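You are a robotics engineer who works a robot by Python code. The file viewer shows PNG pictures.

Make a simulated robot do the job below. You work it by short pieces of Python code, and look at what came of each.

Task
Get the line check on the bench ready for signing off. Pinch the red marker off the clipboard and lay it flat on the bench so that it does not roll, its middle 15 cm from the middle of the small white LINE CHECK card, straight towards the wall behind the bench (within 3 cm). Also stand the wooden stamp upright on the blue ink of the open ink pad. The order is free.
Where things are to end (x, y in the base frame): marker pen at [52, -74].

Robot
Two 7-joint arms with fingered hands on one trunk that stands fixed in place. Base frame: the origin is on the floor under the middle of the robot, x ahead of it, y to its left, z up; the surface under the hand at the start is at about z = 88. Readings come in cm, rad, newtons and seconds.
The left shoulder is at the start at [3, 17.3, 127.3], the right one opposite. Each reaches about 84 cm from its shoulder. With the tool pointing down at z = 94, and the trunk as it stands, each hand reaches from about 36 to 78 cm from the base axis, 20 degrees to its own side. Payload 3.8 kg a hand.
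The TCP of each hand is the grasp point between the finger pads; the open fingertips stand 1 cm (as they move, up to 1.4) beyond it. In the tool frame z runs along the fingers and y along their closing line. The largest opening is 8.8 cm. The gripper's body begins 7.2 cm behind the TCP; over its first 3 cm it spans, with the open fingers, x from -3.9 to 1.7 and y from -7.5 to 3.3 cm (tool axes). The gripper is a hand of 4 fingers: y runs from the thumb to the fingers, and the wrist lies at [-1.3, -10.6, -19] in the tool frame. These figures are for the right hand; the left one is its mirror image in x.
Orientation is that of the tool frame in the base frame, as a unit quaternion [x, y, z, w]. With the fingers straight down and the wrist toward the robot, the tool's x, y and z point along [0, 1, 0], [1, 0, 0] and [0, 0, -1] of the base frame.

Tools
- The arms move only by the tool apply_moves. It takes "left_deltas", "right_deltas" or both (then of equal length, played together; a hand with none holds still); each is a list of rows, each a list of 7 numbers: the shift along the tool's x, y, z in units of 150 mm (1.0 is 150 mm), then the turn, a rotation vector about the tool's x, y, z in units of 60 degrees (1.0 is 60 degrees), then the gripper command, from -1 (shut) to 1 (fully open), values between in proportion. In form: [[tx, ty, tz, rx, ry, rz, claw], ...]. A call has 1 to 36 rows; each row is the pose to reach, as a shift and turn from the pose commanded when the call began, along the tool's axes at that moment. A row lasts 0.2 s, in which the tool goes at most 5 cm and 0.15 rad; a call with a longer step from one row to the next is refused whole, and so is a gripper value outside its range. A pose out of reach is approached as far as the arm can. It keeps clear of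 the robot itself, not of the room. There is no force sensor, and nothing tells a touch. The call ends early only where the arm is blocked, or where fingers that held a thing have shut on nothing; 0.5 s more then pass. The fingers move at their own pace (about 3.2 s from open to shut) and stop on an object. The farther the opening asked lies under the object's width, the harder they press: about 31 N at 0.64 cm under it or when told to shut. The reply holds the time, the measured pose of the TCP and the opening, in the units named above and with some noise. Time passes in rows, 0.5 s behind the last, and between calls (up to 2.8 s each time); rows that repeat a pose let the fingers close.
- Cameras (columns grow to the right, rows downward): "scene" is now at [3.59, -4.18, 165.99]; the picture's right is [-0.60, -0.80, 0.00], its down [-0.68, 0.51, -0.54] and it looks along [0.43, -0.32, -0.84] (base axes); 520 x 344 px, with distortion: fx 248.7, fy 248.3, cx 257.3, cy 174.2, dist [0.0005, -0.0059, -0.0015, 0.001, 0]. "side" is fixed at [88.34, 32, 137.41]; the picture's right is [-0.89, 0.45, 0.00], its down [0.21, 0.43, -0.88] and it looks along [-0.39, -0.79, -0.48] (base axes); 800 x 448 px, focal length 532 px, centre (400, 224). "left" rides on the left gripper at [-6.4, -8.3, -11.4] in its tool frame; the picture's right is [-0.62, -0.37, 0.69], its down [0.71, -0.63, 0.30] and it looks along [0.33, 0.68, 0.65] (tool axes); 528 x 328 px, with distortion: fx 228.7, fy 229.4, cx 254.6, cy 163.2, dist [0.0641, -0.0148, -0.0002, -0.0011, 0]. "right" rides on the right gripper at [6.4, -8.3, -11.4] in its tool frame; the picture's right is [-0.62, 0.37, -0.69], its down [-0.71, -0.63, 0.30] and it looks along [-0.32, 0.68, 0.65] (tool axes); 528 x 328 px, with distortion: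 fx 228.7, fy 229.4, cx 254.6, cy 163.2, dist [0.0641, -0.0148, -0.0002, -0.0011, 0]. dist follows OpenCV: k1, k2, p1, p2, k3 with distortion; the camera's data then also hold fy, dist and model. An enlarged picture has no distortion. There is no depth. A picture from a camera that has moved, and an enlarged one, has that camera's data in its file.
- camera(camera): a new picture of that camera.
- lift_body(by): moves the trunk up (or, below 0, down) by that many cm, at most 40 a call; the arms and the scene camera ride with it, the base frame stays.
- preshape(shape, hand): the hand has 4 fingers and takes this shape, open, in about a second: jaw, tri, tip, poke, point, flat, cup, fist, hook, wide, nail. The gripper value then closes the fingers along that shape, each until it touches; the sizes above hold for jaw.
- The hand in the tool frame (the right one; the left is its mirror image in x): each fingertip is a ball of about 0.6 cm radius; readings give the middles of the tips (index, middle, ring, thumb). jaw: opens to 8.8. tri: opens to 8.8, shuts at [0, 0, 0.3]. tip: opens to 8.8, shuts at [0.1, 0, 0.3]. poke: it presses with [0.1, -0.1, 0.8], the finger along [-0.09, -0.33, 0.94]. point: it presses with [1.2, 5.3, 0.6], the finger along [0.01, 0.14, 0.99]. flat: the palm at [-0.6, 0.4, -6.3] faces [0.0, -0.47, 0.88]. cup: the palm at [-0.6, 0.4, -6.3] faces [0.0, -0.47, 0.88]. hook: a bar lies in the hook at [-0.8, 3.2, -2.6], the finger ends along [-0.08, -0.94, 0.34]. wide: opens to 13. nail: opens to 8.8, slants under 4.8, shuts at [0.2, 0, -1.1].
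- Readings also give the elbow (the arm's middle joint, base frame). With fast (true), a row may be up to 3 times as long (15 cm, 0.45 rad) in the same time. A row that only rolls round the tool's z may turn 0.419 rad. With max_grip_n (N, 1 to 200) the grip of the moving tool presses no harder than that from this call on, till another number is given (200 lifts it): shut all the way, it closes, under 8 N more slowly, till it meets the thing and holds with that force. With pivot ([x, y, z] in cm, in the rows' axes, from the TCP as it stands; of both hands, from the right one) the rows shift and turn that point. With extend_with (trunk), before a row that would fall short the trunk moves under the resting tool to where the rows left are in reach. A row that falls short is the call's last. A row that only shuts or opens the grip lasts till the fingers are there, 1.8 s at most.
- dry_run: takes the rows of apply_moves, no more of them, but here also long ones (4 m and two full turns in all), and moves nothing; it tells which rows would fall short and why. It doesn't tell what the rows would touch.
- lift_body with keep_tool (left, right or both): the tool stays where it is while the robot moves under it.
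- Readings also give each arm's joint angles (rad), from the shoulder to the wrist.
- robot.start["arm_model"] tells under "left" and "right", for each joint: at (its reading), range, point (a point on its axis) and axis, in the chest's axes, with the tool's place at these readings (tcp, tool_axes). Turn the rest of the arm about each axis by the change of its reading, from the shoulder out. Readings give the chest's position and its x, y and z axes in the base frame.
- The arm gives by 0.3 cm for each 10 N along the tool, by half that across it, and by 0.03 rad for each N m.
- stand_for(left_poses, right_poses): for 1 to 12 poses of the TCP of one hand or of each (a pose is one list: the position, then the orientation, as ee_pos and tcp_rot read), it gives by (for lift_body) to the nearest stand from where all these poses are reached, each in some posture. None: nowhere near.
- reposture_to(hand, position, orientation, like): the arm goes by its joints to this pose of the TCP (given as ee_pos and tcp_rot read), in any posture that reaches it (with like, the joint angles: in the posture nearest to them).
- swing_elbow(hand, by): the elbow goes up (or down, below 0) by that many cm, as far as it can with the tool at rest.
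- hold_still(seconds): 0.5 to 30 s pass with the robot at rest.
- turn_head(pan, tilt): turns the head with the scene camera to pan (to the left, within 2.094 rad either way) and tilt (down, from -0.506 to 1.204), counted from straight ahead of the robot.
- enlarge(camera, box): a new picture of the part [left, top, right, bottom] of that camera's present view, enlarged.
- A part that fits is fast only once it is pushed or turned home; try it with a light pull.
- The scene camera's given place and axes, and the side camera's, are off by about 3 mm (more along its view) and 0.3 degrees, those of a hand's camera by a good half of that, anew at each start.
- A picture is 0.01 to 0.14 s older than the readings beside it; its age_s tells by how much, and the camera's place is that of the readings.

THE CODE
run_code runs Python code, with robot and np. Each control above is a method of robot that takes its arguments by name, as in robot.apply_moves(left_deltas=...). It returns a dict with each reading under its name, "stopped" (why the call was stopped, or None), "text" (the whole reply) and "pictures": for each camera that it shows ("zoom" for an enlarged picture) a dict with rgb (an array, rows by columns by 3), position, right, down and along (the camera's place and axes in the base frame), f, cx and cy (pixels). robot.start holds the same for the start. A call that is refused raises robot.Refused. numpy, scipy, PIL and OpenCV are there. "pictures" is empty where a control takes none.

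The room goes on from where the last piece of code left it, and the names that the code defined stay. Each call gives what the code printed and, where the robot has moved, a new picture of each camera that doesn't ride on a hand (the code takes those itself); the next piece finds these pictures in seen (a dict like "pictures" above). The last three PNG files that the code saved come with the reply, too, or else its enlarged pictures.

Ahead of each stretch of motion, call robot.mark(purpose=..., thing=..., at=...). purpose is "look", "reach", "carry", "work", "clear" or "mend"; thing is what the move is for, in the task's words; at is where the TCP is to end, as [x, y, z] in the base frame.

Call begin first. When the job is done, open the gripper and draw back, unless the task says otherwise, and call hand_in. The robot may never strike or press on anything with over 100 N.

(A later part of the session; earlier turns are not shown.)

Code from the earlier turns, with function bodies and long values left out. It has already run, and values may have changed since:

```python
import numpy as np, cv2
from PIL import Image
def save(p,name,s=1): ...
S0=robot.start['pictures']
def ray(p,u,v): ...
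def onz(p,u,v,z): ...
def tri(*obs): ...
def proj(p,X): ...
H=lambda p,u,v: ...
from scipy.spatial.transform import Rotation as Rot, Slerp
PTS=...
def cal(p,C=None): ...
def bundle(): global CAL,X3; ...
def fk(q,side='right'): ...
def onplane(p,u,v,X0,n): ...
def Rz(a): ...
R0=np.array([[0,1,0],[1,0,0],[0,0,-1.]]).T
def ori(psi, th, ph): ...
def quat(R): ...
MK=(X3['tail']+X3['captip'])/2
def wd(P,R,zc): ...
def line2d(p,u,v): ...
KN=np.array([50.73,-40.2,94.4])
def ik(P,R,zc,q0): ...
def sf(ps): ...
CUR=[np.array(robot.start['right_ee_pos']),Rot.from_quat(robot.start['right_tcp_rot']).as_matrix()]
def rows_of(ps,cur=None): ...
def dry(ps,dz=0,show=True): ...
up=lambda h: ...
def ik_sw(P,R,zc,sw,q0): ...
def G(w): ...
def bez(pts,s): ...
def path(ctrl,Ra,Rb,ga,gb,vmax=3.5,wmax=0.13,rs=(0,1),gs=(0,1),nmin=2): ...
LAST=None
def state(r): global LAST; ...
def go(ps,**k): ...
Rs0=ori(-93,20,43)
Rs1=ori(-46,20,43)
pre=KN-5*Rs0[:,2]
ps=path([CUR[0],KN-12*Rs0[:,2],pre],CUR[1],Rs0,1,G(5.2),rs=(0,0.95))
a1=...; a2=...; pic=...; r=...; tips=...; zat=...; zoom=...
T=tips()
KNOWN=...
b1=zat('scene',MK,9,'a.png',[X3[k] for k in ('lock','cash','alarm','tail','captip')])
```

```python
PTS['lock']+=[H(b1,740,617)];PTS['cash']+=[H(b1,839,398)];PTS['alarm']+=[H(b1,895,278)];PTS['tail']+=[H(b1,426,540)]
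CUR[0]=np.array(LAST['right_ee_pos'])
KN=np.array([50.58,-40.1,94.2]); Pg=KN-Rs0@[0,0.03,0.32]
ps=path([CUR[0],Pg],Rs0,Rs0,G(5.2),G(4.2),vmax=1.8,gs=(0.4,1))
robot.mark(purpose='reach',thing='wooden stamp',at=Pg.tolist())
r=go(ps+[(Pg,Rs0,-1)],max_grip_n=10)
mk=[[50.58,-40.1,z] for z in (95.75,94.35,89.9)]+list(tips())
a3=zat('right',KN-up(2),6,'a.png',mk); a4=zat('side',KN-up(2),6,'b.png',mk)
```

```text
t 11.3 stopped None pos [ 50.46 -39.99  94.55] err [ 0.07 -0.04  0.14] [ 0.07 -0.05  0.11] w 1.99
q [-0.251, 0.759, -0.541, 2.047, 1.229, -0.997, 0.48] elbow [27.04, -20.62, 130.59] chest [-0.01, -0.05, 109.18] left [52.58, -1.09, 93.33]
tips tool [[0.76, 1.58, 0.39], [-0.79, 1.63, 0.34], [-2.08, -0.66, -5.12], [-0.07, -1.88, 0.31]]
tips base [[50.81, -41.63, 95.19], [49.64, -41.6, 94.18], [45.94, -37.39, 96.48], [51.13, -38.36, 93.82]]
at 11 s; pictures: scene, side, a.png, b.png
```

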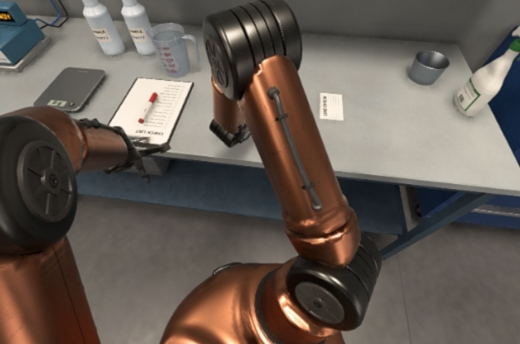

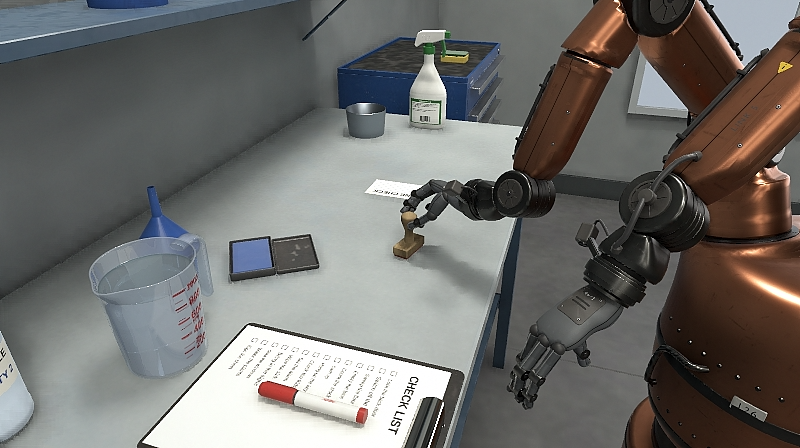

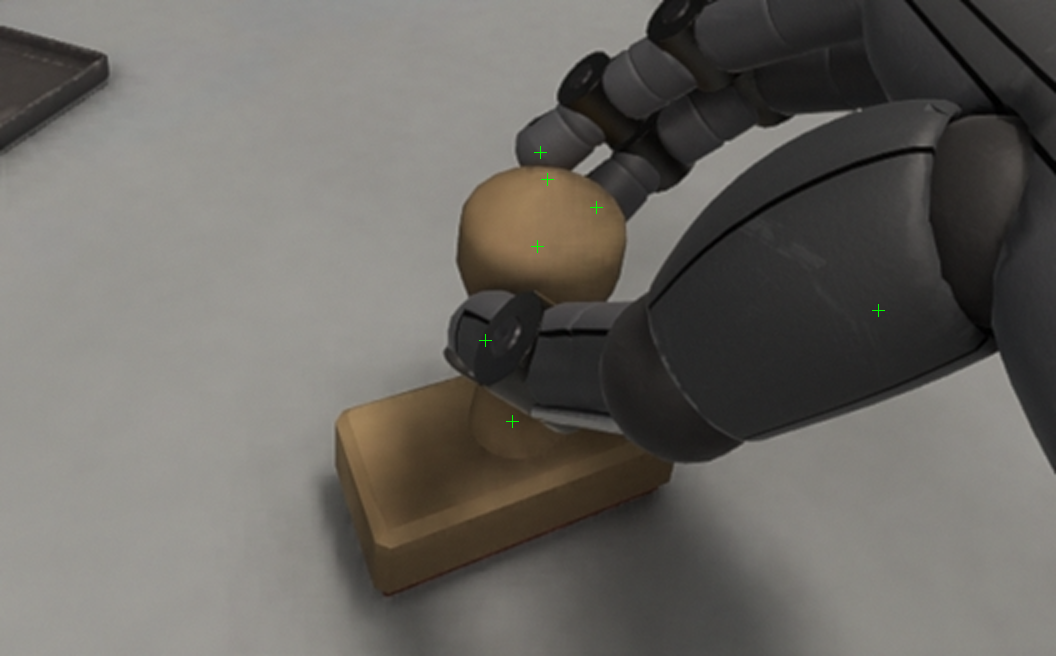

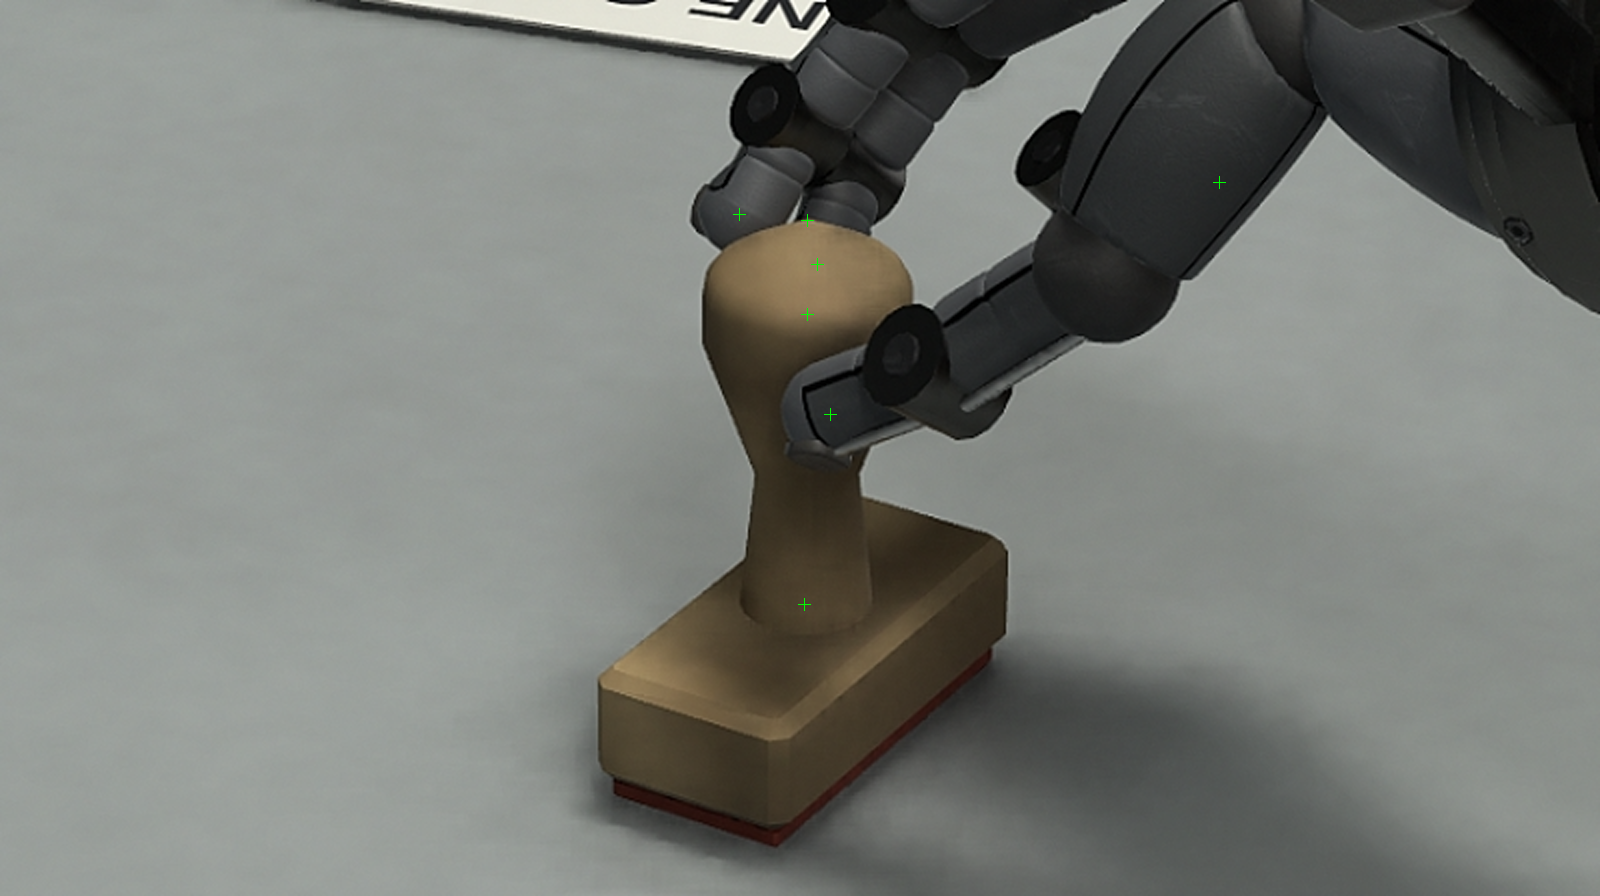

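```python
PAD=np.mean([X3['rim%d'%i] for i in (1,2,3,4)],0)
Pm=np.array(LAST['right_ee_pos']); sb_tool=Rs0.T@(np.array([50.58,-40.1,88.0])-Pm)
cor=[onz(cal(a4),u/2,v/2,88.0) for u,v in [(614,792),(777,847),(991,660)]]; cor.append(cor[0]+cor[2]-cor[1]); print(cor)
cor_tool=[Rs0.T@(c-Pm) for c in cor]
INK=np.array([PAD[0],PAD[1],89.4]); Pp=INK-Rs1@sb_tool; print(INK,Pp,wd(Pp,Rs1,109.2))
hov=Pp+up(2.0)
ps=path([CUR[0],CUR[0]+up(9),hov+up(6)+[-3,1,0],hov],Rs0,Rs1,-1,-1,vmax=2.8,wmax=0.1,rs=(0.08,0.92))
r=dry(ps)
if 'every row is in reach' in r['text']:
    robot.mark(purpose='carry',thing='wooden stamp',at=Pp.tolist())
    r=go(ps)
    def now(): return np.array(LAST['right_ee_pos']),Rot.from_quat(LAST['right_tcp_rot']).as_matrix()
    P,R=now()
    mk=[P+R@c for c in cor_tool]+[X3['rim%d'%i] for i in (1,2,3,4)]+[INK]
    a5=zat('right',INK+up(3),7,'a.png',mk); a6=zat('side',INK+up(4),7,'b.png',mk+list(tips()))
```

```text
[array([ 53.67, -39.68,  88.  ]), array([ 52.35, -37.47,  88.  ]), array([ 47.46, -40.45,  88.  ]), array([ 48.79, -42.66,  88.  ])]
[ 76.32 -48.79  89.4 ] [ 76.16 -48.8   95.95] (np.float64(60.57602202741677), array([ 57.06, -44.36, 105.47]))
every row is in reach
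right fingertips at the last pose, as now bent (base frame): [[77.7, -49.8, 98.8], [76.8, -50.6, 97.8], [71.2, -50.5, 100.0], [75.5, -47.3, 97.4]]
t 13.0 stopped stopped in row 6 (right hand): the held thing left the tool; the commanded pose is now the measured one pos [ 59.47 -43.1  101.55] err [-16.69   5.7    3.6 ] [ -0.29   0.24 -30.31] w 0.04
q [-0.168, 0.646, -0.565, 1.801, 1.021, -0.691, 0.215] elbow [24.57, -24.16, 132.09] chest [-0.02, -0.04, 109.18] left [52.57, -1.08, 93.33]
tips tool [[0.8, 0.42, 0.47], [-0.74, 0.41, 0.25], [-2.05, -0.66, -4.77], [0.03, -0.6, 0.31]]
tips base [[60.37, -43.45, 101.87], [59.12, -43.67, 100.98], [54.67, -41.95, 103.29], [59.71, -42.57, 101.2]]
t: 13.0
left_ee_pos: [52.57, -1.08, 93.33]
left_tcp_rot: [0.707, 0.707, 0.0, 0.0]
left_grip_width: 8.77
left_shape: jaw
left_fingertips: [[-0.55, 4.85, 0.16], [0.9, 4.95, 0.29], [2.24, 4.93, 0.01], [0.01, -5.02, 0.13]]
left_joint angles: [-0.85, 0.852, -0.572, 1.866, -1.173, 0.171, 1.56]
left_elbow: [21.81, 6.67, 133.56]
right_ee_pos: [59.47, -43.1, 101.55]
right_tcp_rot: [0.918, 0.047, 0.375, 0.119]
right_grip_width: 0.04
right_shape: tri
right_fingertips: [[0.8, 0.42, 0.47], [-0.74, 0.41, 0.25], [-2.05, -0.66, -4.77], [0.03, -0.6, 0.31]]
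right_joint angles: [-0.168, 0.646, -0.565, 1.801, 1.021, -0.691, 0.215]
right_elbow: [24.57, -24.16, 132.09]
right joints allow a turn about the tool's z of: [4.887, -6.283]
trunk travel left (down, up): [-10.0, 49.0]
chest position: [-0.02, -0.04, 109.18]
chest axes: [[1.0, 0.0, -0.0002], [0.0, 1.0, 0.0], [0.0002, 0.0, 1.0]]
head pan, tilt: [-0.644, 1.005]
stopped in row 6 (right hand): the held thing left the tool; the commanded pose is now the measured one
at 13 s; pictures: scene, side, a.png, b.png
```

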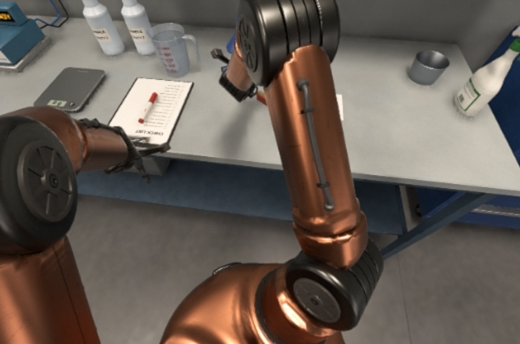

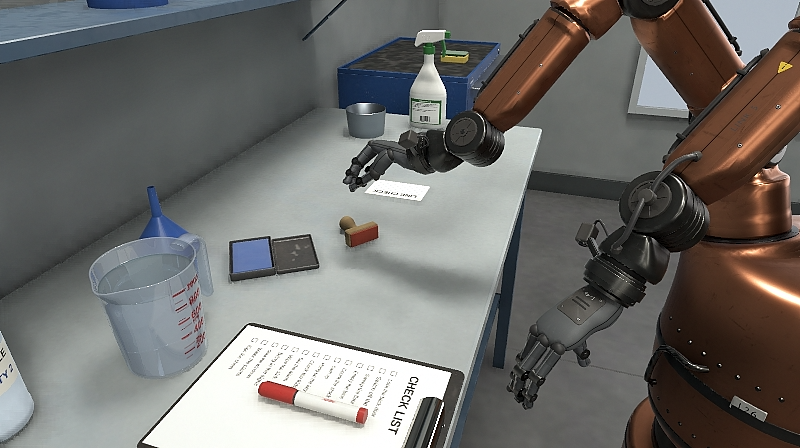

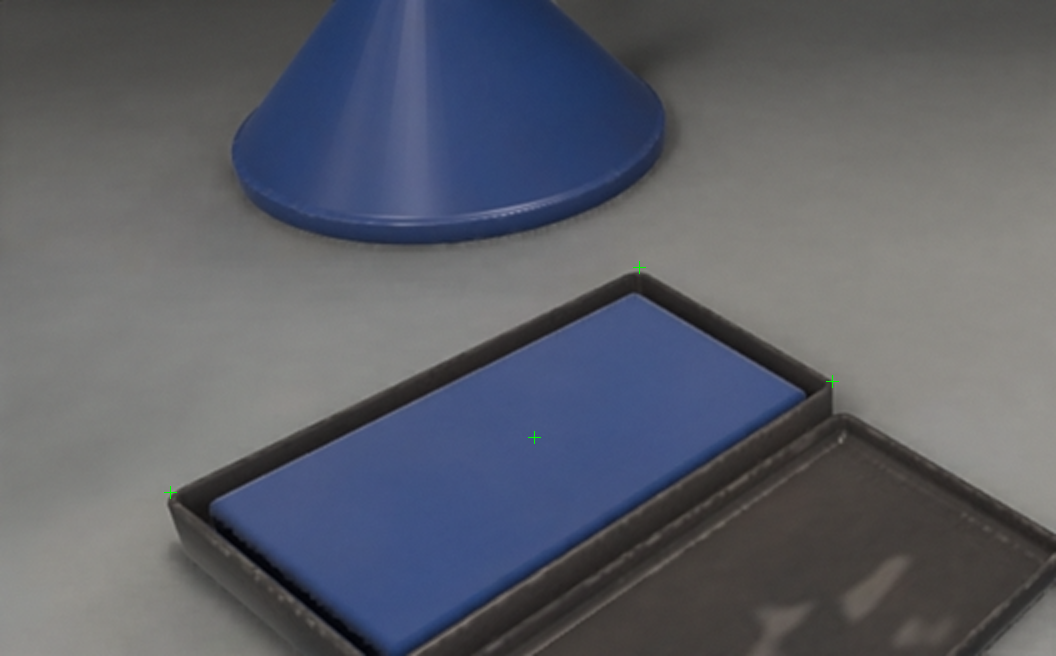

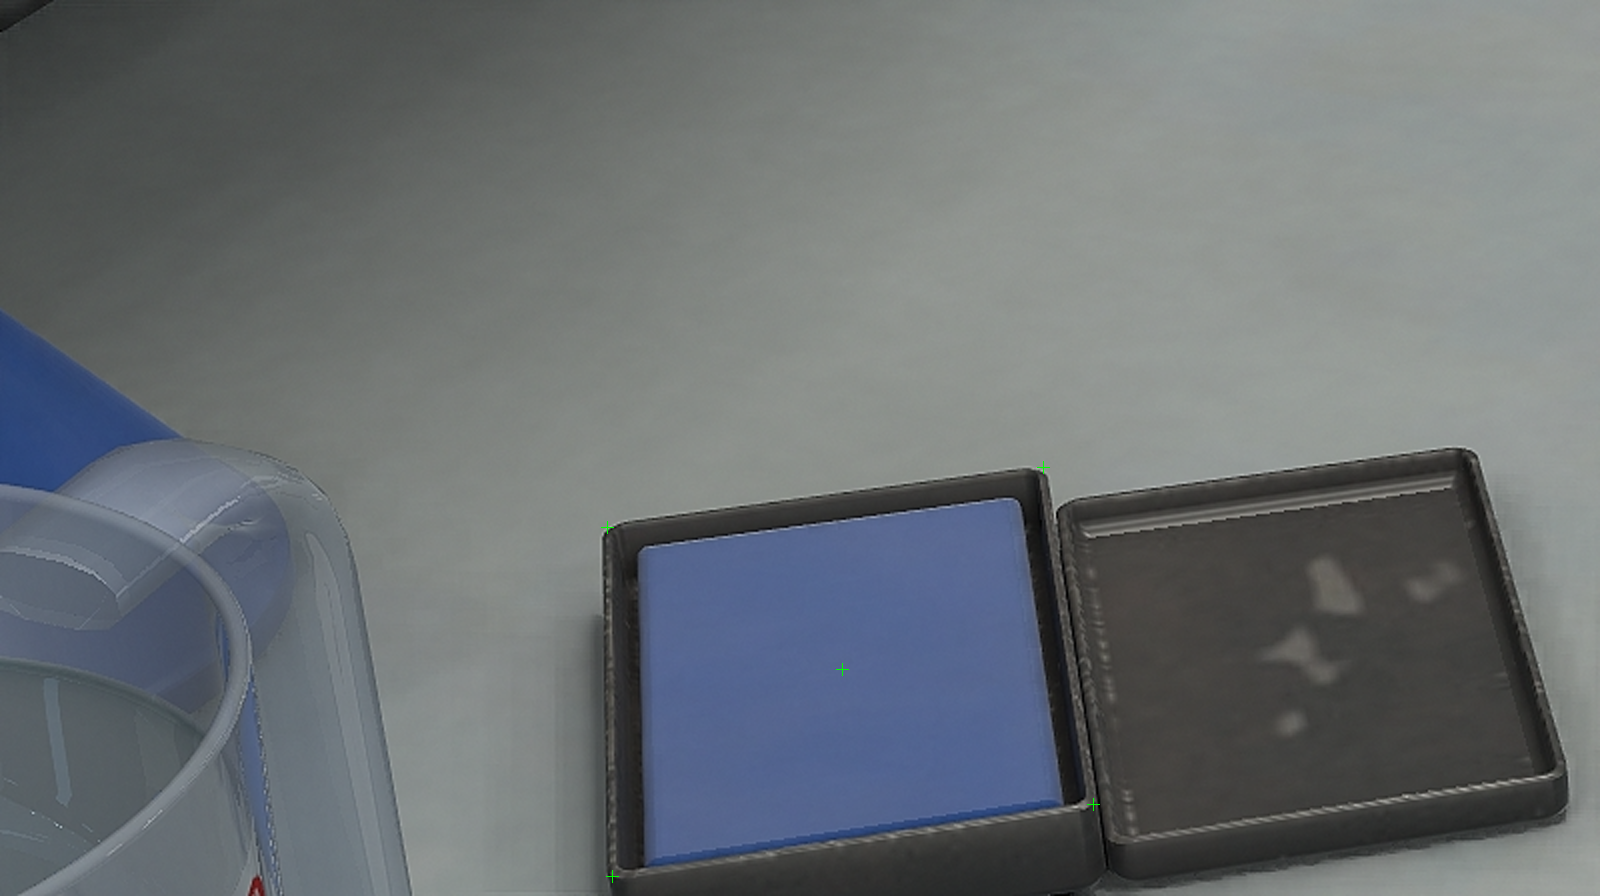

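```python
CUR[0],CUR[1]=now()
X=onz(cal(S0['side']),357,232,89.3); print(X)
c1=zat('side',X,6,'a.png'); c2=zat('right',X,6,'b.png'); c3=pic('right','c.png')
```

```text
[ 57.12 -48.2   89.3 ]
at 13 s; pictures: a.png, b.png, c.png
```

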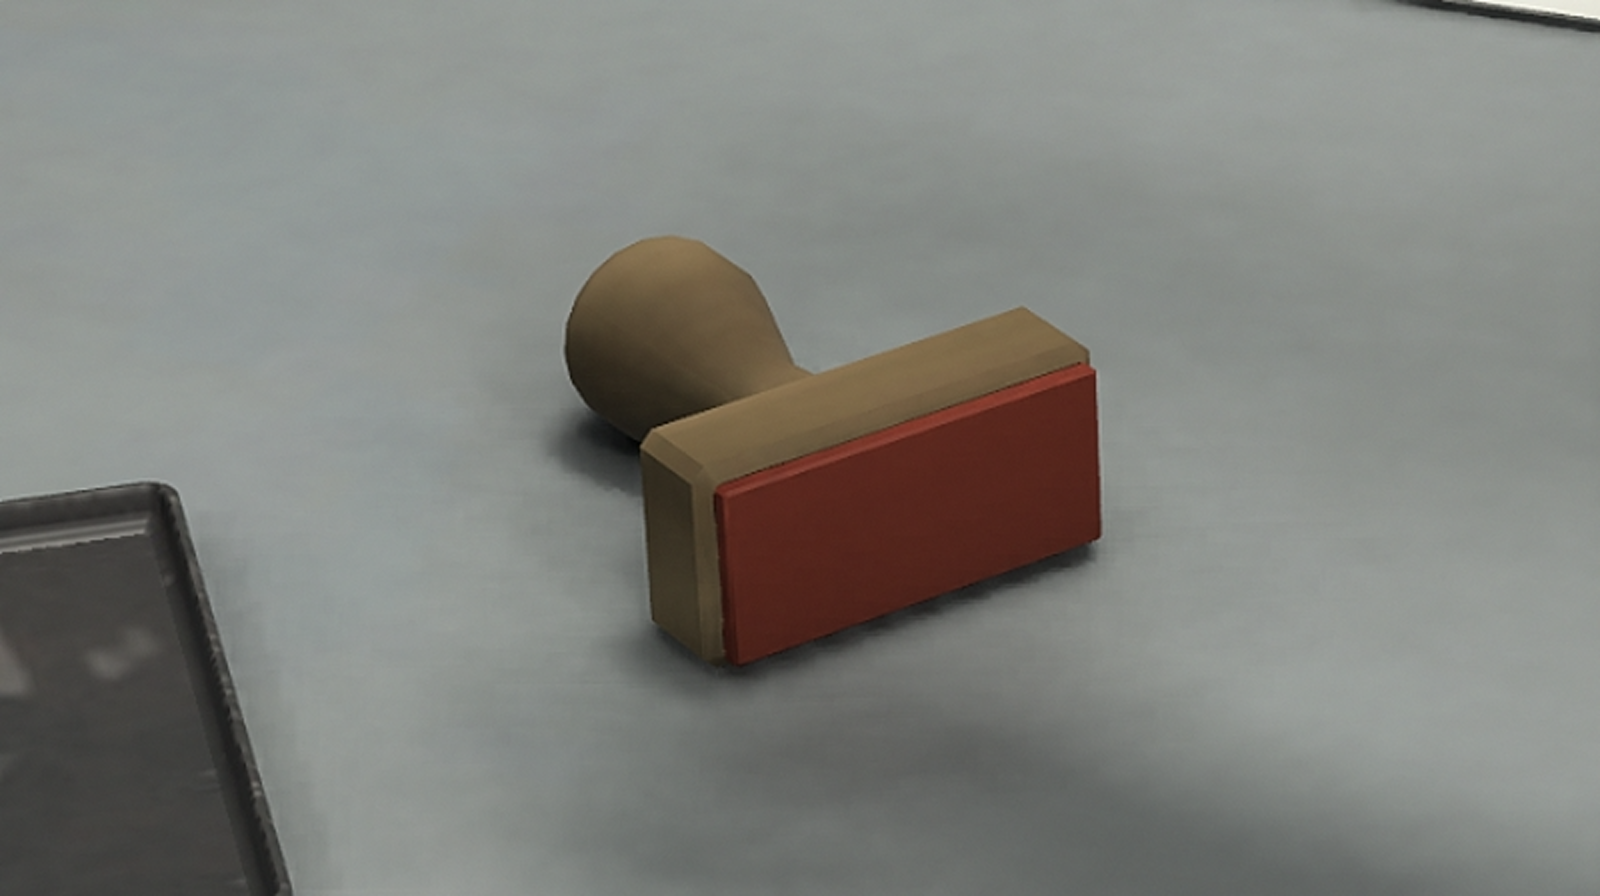

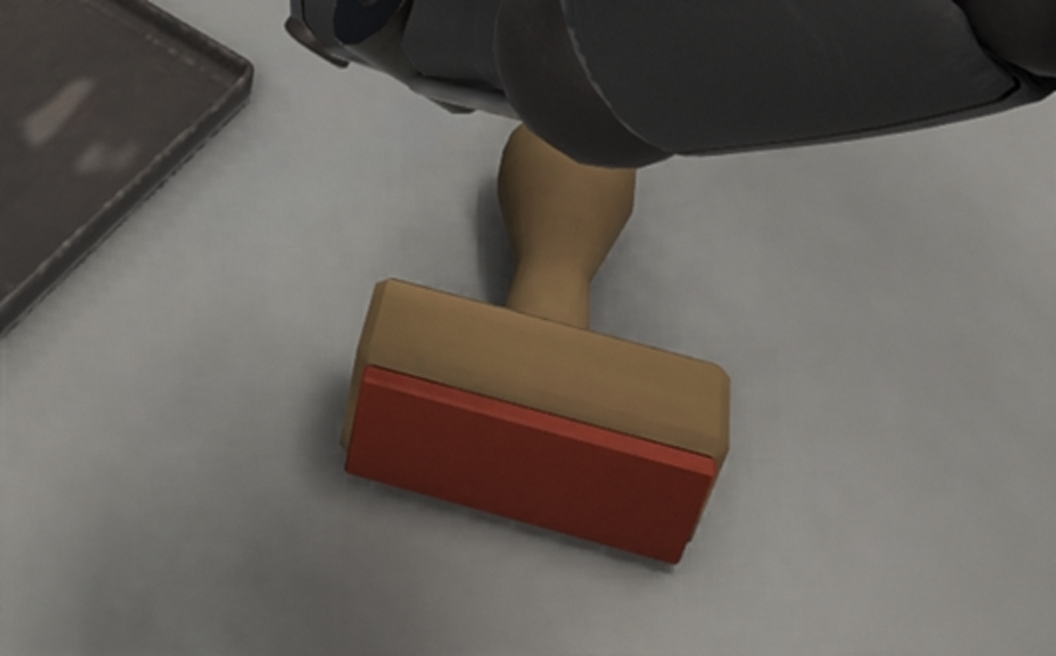

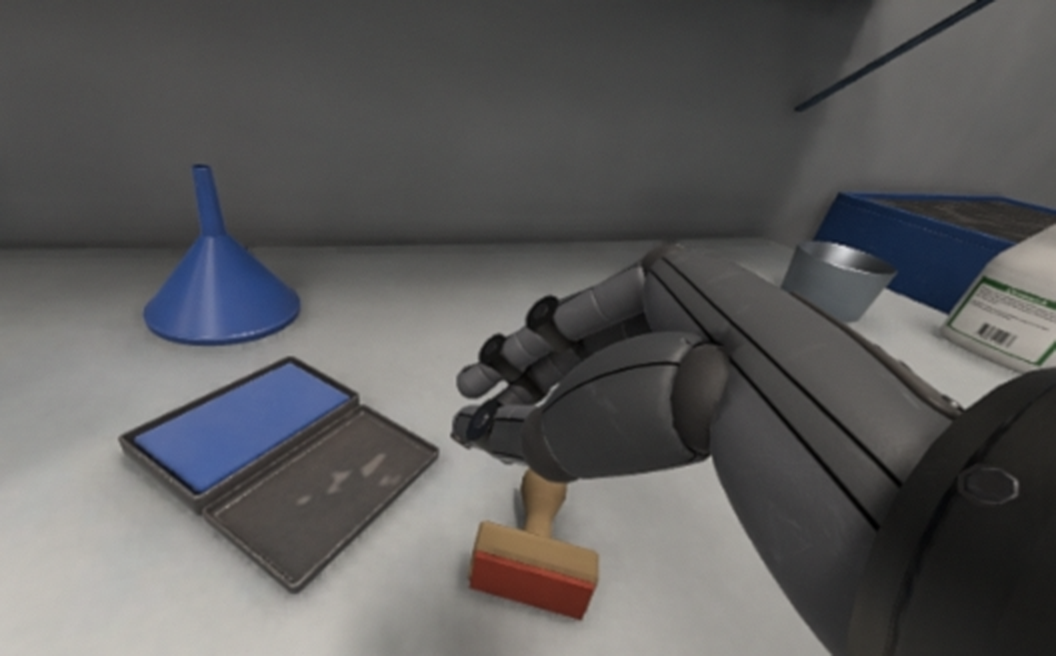

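```python
def tc(*obs): return tri(*[(cal(p),u,v) for p,u,v in obs])
cs=[tc(H(c1,727,497),H(c2,364,383)),tc(H(c1,1096,371),H(c2,715,478)),tc(H(c1,1102,539),H(c2,678,564)),tc(H(c1,737,666),H(c2,346,471))]
for c in cs: print(c)
C=np.mean([c[0] for c in cs],0); e=(cs[0][0]+cs[3][0]-cs[1][0]-cs[2][0]); e/=np.linalg.norm(e); print(C,e,np.degrees(np.arctan2(e[1],e[0])))
k=tc(H(c1,666,340),H(c2,567,180)); print(k,np.degrees(np.arctan2(*(k[0]-C)[1::-1])),np.linalg.norm(k[0]-C))
print('lid',tc(H(c1,168,484),H(c2,252,64)),onz(cal(c3),294/2,586/2,88.7))
```

```text
(array([ 59.35, -45.21,  90.7 ]), [0.07, 0.07])
(array([ 53.67, -46.15,  90.72]), [0.08, 0.08])
(array([ 53.65, -46.16,  88.13]), [0.06, 0.06])
(array([ 59.35, -45.19,  88.18]), [0.05, 0.05])
[ 56.51 -45.67  89.43] [0.99 0.17 0.  ] 9.513849499391451
(array([ 57.57, -52.04,  89.27]), [0.07, 0.07]) -80.50497873813961 6.455950387394178
lid (array([ 64.82, -52.13,  88.82]), [0.0, 0.0]) [ 66.76 -41.54  88.7 ]
at 13 s; pictures: none, as the robot has not moved
```

```python
P,R=now()
Pq=np.array([50.46,-39.99,94.55])
for nm,o in [('thumb disc',(H(a4,900,353),H(a3,508,335))),('index disc',(H(a4,762,103),H(a3,583,78))),('thumb ball',(H(a4,1105,275),H(a3,690,372)))]:
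    X_,e_=tc(*o); print(nm,Rs0.T@(X_-Pq),e_)
d1=zat('side',P+R@[1,-3,-6],9,'a.png',list(tips())+[P+R@[6.4,-8.3,-11.4]])
d2=zat('scene',P+R@[1,-3,-6],10,'b.png',list(tips())+[P+R@[6.4,-8.3,-11.4]])
d3=zoom('side',[490,200,720,420],'c.png')
```

```text
thumb disc [ 0.54 -2.49 -1.3 ] [0.0, 0.0]
index disc [ 1.31  2.48 -0.72] [0.03, 0.03]
thumb ball [-0.34 -2.75 -4.02] [0.0, 0.0]
at 13 s; pictures: a.png, b.png, c.png
```

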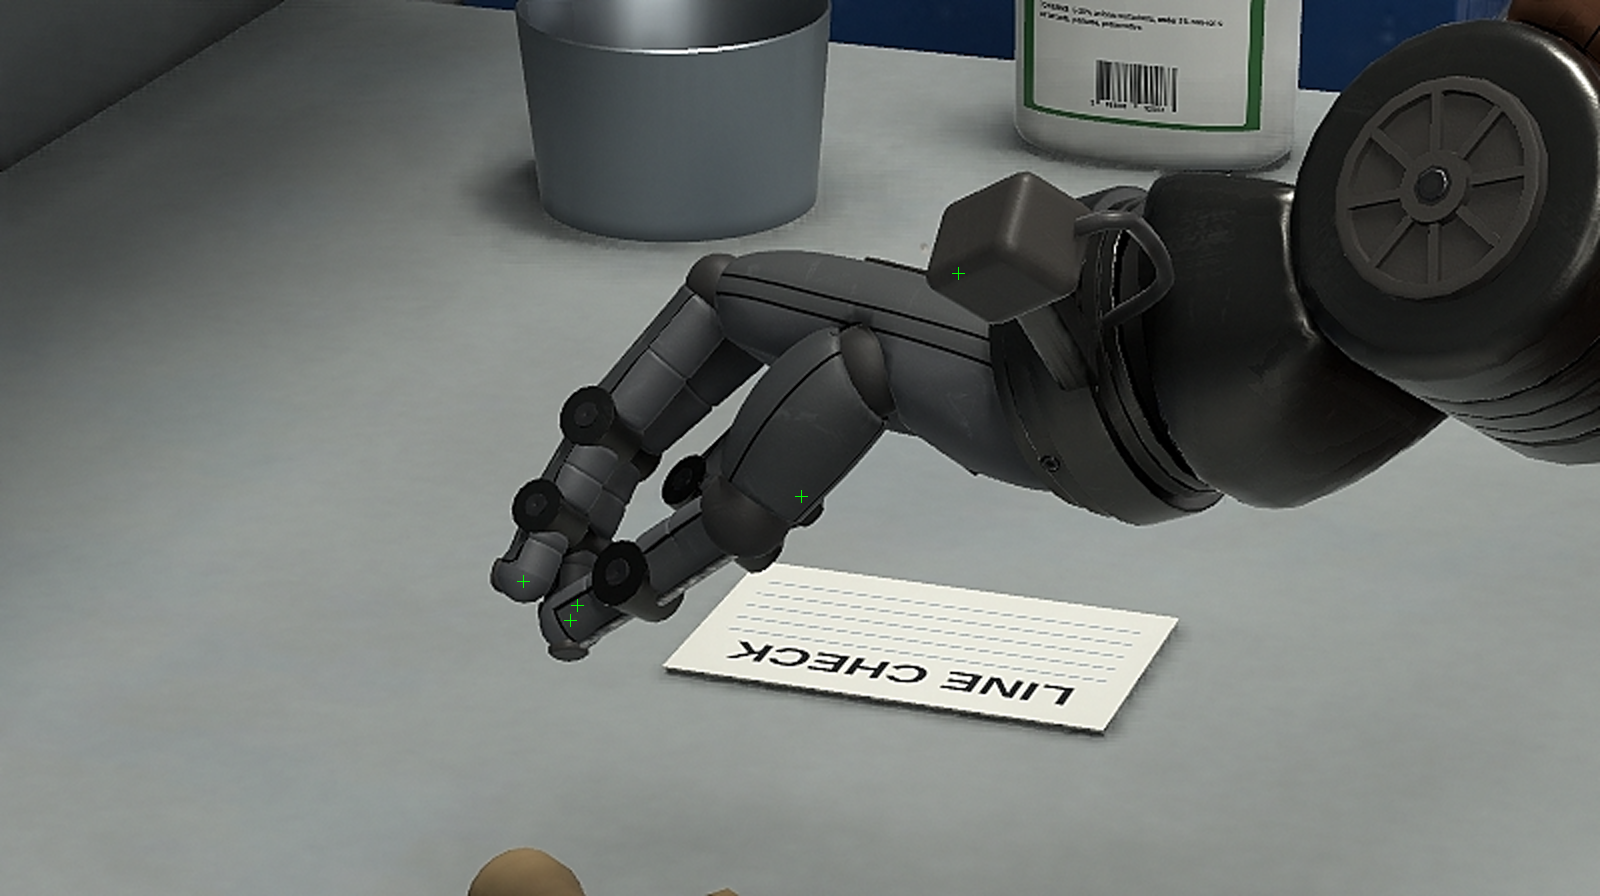

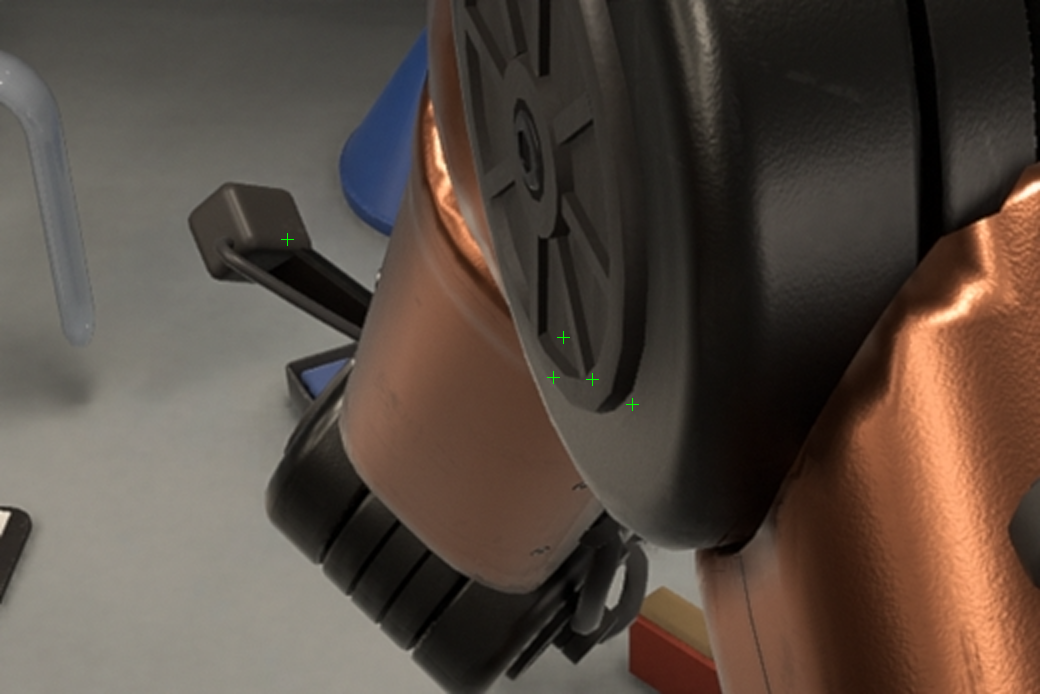

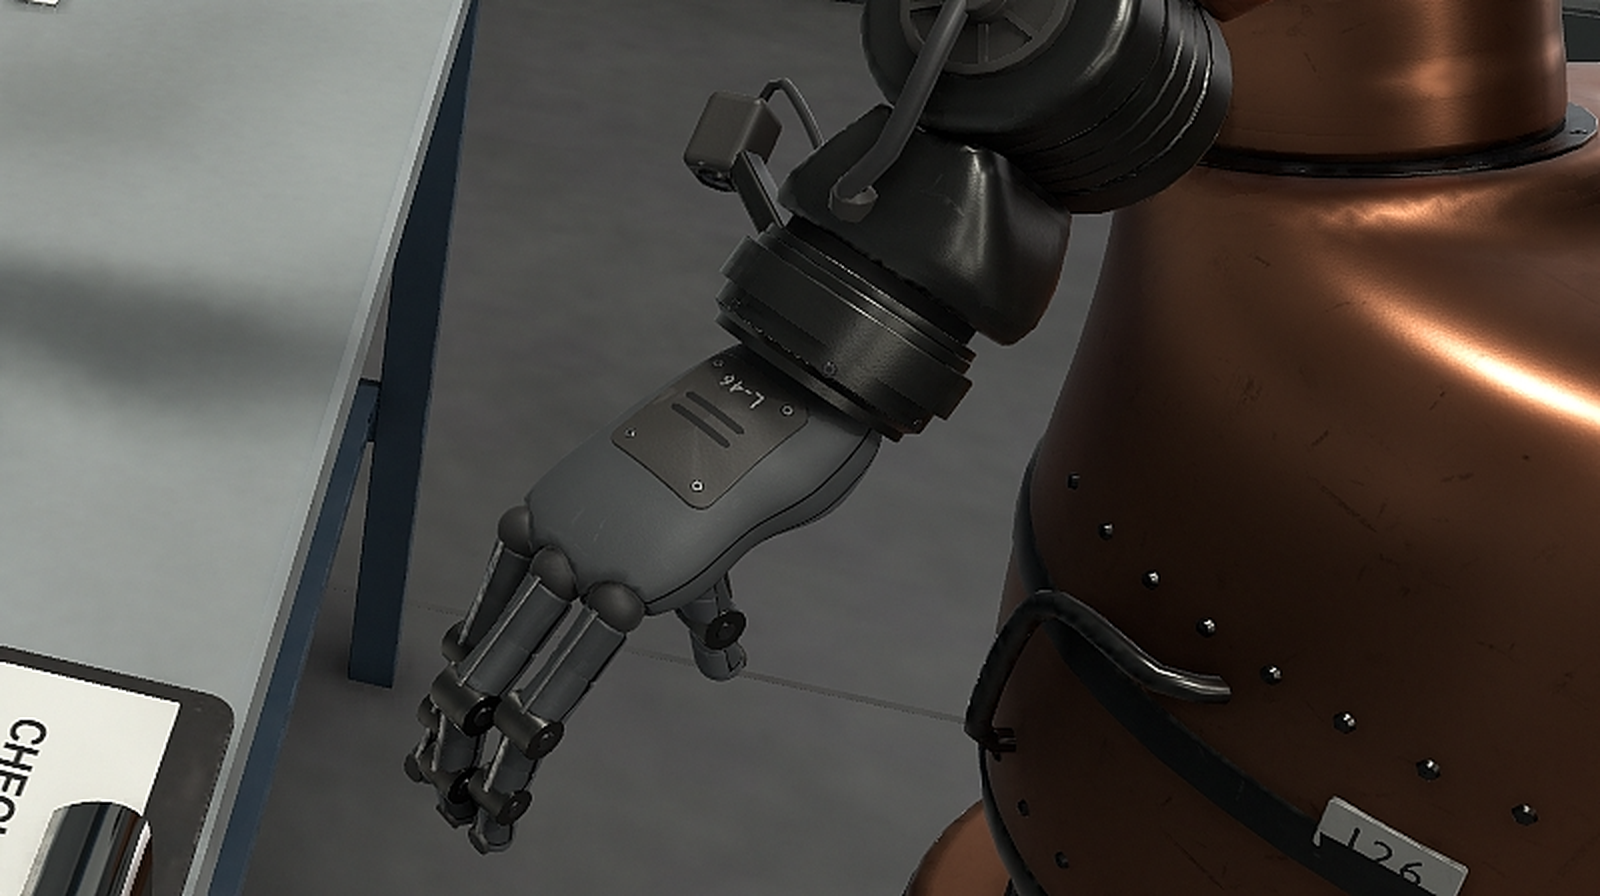

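```python
def tool_ray(p,u,v,P,R):
    o,d=ray(cal(p),u/2,v/2); return R.T@(o-P),R.T@d
def tri_r(rs):
    A=sum(np.eye(3)-np.outer(d,d) for o,d in rs); b=sum((np.eye(3)-np.outer(d,d))@o for o,d in rs); return np.linalg.solve(A,b)
print('ring disc',tri_r([tool_ray(a4,1045,150,Pq,Rs0),tool_ray(d1,682,482,P,R)]))
CB=tri_r([tool_ray(d1,1008,246,P,R),tool_ray(d2,250,230,P,R)]); print('cam box',CB)
cax=np.array([[-0.62,0.37,-0.69],[-0.71,-0.63,0.30],[-0.32,0.68,0.65]])
CAMPTS=np.array([CB+1.15*(a*cax[0]+b*cax[1]+c*cax[2]) for a in(-1,1) for b in(-1,1) for c in(-1,1)])
print((np.array([proj(cal(d1),P+R@c) for c in CAMPTS])*2).round().tolist())
hd=lambda a:np.array([np.cos(np.radians(a)),np.sin(np.radians(a)),0])
U=hd(-80.5); GP=C+1.2*U; GP[2]=89.45; print('GP',GP)
off=np.array([0.1,0,0.3])
for ph in (20,25,28,30):
    for th in (0,2):
        Rg=ori(9.5,th,ph); print('pick',ph,th,[wd(GP-Rg@off,Rg,z)[0].round(2) for z in (109.2,104)])
LA=hd(79.5); SA=hd(-10.5)
for ph in (-57,-60,-62):
    for ps_ in (50,54,58,62):
        Rp=ori(ps_,0,ph); c=INK+1.0*LA-0.25*SA; Pp=c+up(1.2)-Rp@off
        cc=np.array([c+a*2.88*hd(ps_)+b*1.28*hd(ps_+90)-INK for a in(-1,1) for b in(-1,1)])
        print(ph,ps_,[wd(Pp,Rp,z)[0].round(2) for z in (109.2,104)],'margins',(4.93-abs(cc@LA).max()).round(2),(3.05-abs(cc@SA).max()).round(2),'cam low',(Pp+CAMPTS@Rp.T)[:,2].min().round(2),Pp+Rp@CB)
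```

```text
ring disc [-2.04  2.15 -2.81]
cam box [  6.95  -9.26 -12.46]
[[972.0, 194.0], [896.0, 229.0], [1032.0, 313.0], [956.0, 345.0], [1060.0, 144.0], [983.0, 179.0], [1119.0, 262.0], [1041.0, 294.0]]
GP [ 56.7  -46.86  89.45]
pick 20 0 [np.float64(59.32), np.float64(59.36)]
pick 20 2 [np.float64(58.81), np.float64(58.82)]
pick 25 0 [np.float64(60.52), np.float64(60.5)]
pick 25 2 [np.float64(60.0), np.float64(59.95)]
pick 28 0 [np.float64(61.23), np.float64(61.17)]
pick 28 2 [np.float64(60.7), np.float64(60.61)]
pick 30 0 [np.float64(61.7), np.float64(61.6)]
pick 30 2 [np.float64(61.17), np.float64(61.04)]
-57 50 [np.float64(62.08), np.float64(61.72)] margins 0.79 0.27 cam low 90.18 [ 59.26 -45.57  91.8 ]
-57 54 [np.float64(62.62), np.float64(62.27)] margins 0.78 0.4 cam low 90.18 [ 59.15 -46.77  91.8 ]
-57 58 [np.float64(63.27), np.float64(62.91)] margins 0.78 0.55 cam low 90.18 [ 59.12 -47.96  91.8 ]
-57 62 [np.float64(64.01), np.float64(63.66)] margins 0.8 0.71 cam low 90.18 [ 59.17 -49.16  91.8 ]
-60 50 [np.float64(61.61), np.float64(61.17)] margins 0.79 0.27 cam low 89.44 [ 59.22 -45.55  91.05]
-60 54 [np.float64(62.14), np.float64(61.71)] margins 0.78 0.4 cam low 89.44 [ 59.11 -46.74  91.05]
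-60 58 [np.float64(62.78), np.float64(62.35)] margins 0.78 0.55 cam low 89.44 [ 59.08 -47.94  91.05]
-60 62 [np.float64(63.52), np.float64(63.1)] margins 0.8 0.71 cam low 89.44 [ 59.14 -49.14  91.05]
-62 50 [np.float64(61.32), np.float64(60.84)] margins 0.79 0.27 cam low 88.95 [ 59.22 -45.54  90.54]
-62 54 [np.float64(61.85), np.float64(61.37)] margins 0.78 0.4 cam low 88.95 [ 59.1  -46.74  90.54]
-62 58 [np.float64(62.48), np.float64(62.01)] margins 0.78 0.55 cam low 88.95 [ 59.08 -47.94  90.54]
-62 62 [np.float64(63.22), np.float64(62.75)] margins 0.8 0.71 cam low 88.95 [ 59.13 -49.13  90.54]
at 13 s; pictures: none, as the robot has not moved
```

```python
Rg=ori(9.5,0,28); GP=C+1.25*U; GP[2]=89.95
Pg=GP-Rg@off
Rp=ori(53,0,-62); Pp=INK+0.4*LA+up(1.25)-0.5*hd(53-90)-Rp@off
print(wd(Pg,Rg,109.2),wd(Pp,Rp,109.2),(Pp+CAMPTS@Rp.T)[:,2].min())
pre=Pg+up(3)
ps=path([CUR[0],pre+up(5),pre],CUR[1],Rg,1,G(7.8),rs=(0,0.9))
r=dry(ps+[(Pg,Rg),(Pg+up(3),Rg),(np.array([65,-47,94]),ori(35,0,-30)),(Pp+up(2),Rp),(Pp,Rp)])
if 'every row is in reach' in r['text']:
    robot.mark(purpose='mend',thing='wooden stamp',at=Pg.tolist())
    state(robot.preshape(shape='tip',hand='right'))
    r=go(ps)
    E=hd(9.5); mk=[GP+3.05*E,GP-3.05*E]+list(tips())
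    e1=zat('right',GP+up(1.5),7,'a.png',mk); e2=zat('side',GP+up(3),6,'b.png',mk)
```

```text
(np.float64(61.246149537798956), array([ 47.96, -58.81, 106.33])) (np.float64(61.63034599217192), array([ 56.53, -46.7 , 100.95])) 89.00343192964472
every row is in reach
right fingertips at the last pose, as now bent (base frame): [[76.0, -47.7, 90.1], [76.5, -48.1, 91.4], [72.9, -46.6, 95.0], [75.7, -48.6, 90.8]]
t 13.9 stopped None pos [ 59.45 -43.12 101.52] err [-0.02 -0.02 -0.03] [ 0.31 -0.23 -0.1 ] w 8.2
q [-0.168, 0.646, -0.565, 1.803, 1.019, -0.693, 0.216] elbow [24.57, -24.16, 132.09] chest [-0.01, -0.05, 109.18] left [52.58, -1.09, 93.33]
tips tool [[0.16, 4.87, 0.29], [-0.8, -0.41, -3.64], [-2.05, -0.66, -4.77], [0.0, -4.55, 0.18]]
tips base [[59.74, -47.86, 102.64], [56.33, -42.2, 103.38], [54.64, -41.97, 103.24], [59.6, -38.75, 100.26]]
t 17.9 stopped None pos [ 56.63 -47.3   93.2 ] err [-0.12 -0.17  0.03] [-0.01  0.04  0.04] w 7.86
q [1.023, 1.278, 1.422, 0.628, -0.862, 1.281, -0.529] elbow [22.12, -43.38, 108.98] chest [-0.02, -0.06, 109.2] left [52.57, -1.09, 93.33]
tips tool [[0.04, 4.48, 0.32], [-0.83, -0.26, -4.02], [-2.05, -0.66, -4.77], [0.0, -4.55, 0.18]]
tips base [[61.02, -46.37, 92.93], [56.81, -49.93, 96.36], [56.65, -51.4, 96.45], [52.13, -47.97, 93.04]]
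at 18 s; pictures: scene, side, a.png, b.png
```

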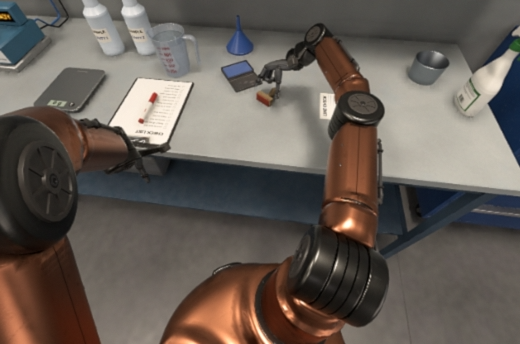

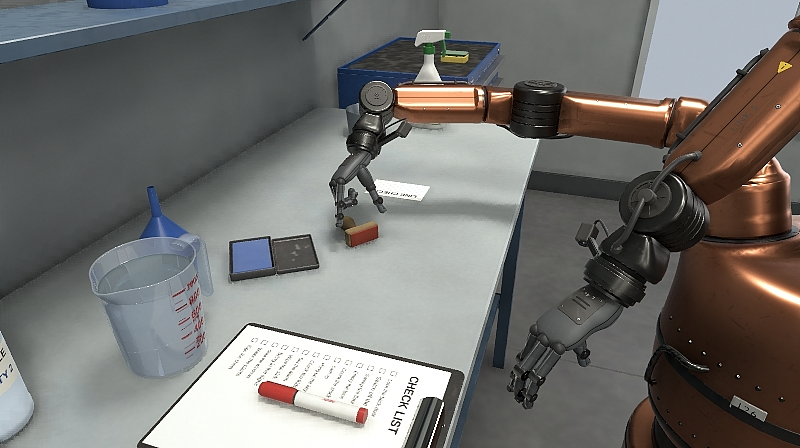

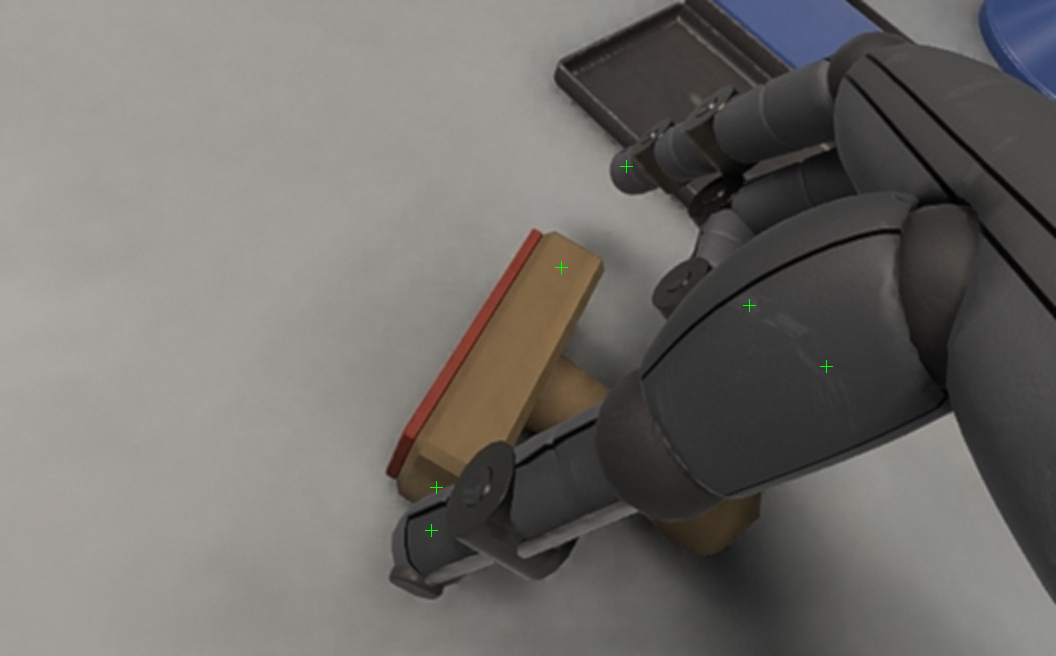

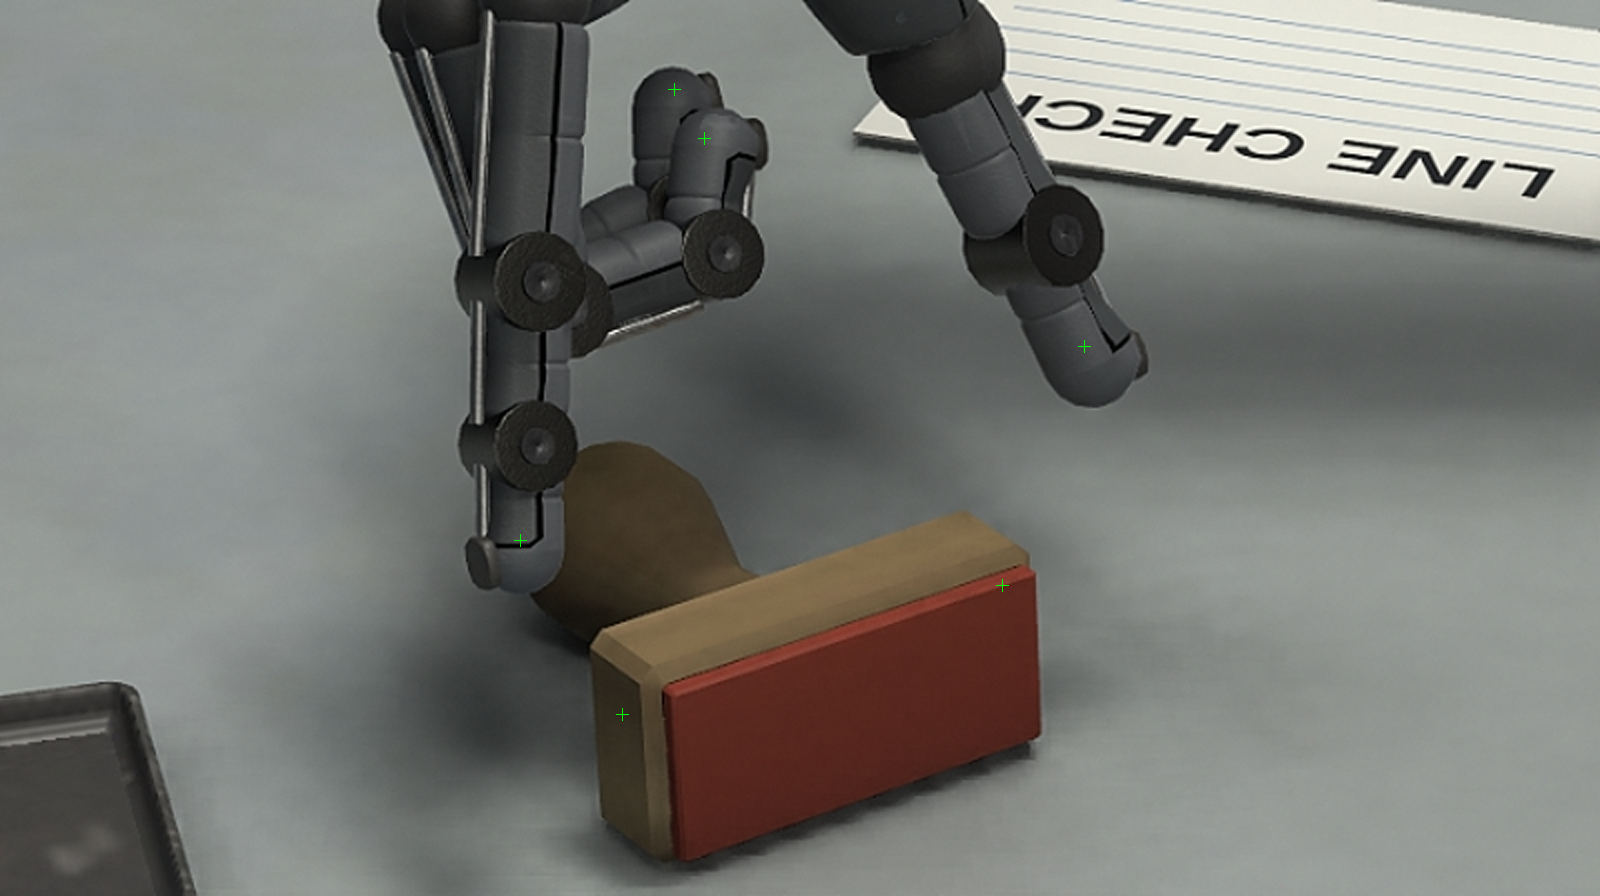

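```python
CUR[0]=np.array(LAST['right_ee_pos'])
off=np.array([0.03,0,0.28]); GP=C+1.2*U; GP[2]=89.8; Pg=GP-Rg@off
robot.mark(purpose='mend',thing='wooden stamp',at=Pg.tolist())
ps=path([CUR[0],Pg],Rg,Rg,G(7.8),G(7.2),vmax=1.5,gs=(0.5,1))
r=go(ps+[(Pg,Rg,-1)],max_grip_n=16)
Pgm,Rgm=now()
cor_tool=[Rgm.T@(c[0]-Pgm) for c in cs]; knob_tool=Rgm.T@(k[0]-Pgm)
def smarks():
    P,R=now(); return [P+R@c for c in cor_tool+[knob_tool]]+list(tips()[[0,3]])
if 5.4<r['right_grip_width']<6.5:
    r=go(path([Pg,Pg+up(1.5)],Rg,Rg,-1,-1,vmax=1.5))
e3=zat('right',GP+up(1.5),5,'a.png',smarks()); e4=zat('side',GP+up(2),6,'b.png',smarks()); e5=zat('scene',GP+up(2),8,'c.png',smarks())
```

```text
t 20.4 stopped None pos [ 56.84 -46.94  90.1 ] err [0.11 0.07 0.07] [-0.01  0.04  0.04] w 6.38
q [1.028, 1.325, 1.401, 0.632, -0.862, 1.237, -0.559] elbow [22.11, -43.48, 107.5] chest [-0.0, -0.06, 109.2] left [52.58, -1.1, 93.32]
tips tool [[0.02, 3.33, 0.36], [-0.67, -0.3, -4.61], [-2.01, -0.53, -5.08], [0.01, -3.67, 0.32]]
tips base [[60.09, -46.2, 89.79], [57.0, -49.71, 93.86], [57.01, -51.13, 93.64], [53.19, -47.39, 89.83]]
t 21.6 stopped None pos [ 56.82 -47.15  91.49] err [ 0.09 -0.14 -0.04] [-0.01  0.04  0.04] w 6.3
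q [1.028, 1.297, 1.401, 0.641, -0.853, 1.251, -0.541] elbow [21.81, -43.5, 108.17] chest [-0.02, -0.06, 109.2] left [52.57, -1.11, 93.33]
tips tool [[0.13, 3.3, 0.4], [-0.68, -0.22, -4.88], [-2.11, -0.41, -5.5], [0.01, -3.67, 0.32]]
tips base [[60.02, -46.3, 91.2], [57.09, -50.04, 95.48], [57.16, -51.6, 95.36], [53.17, -47.6, 91.22]]
at 22 s; pictures: scene, side, a.png, b.png, c.png
```

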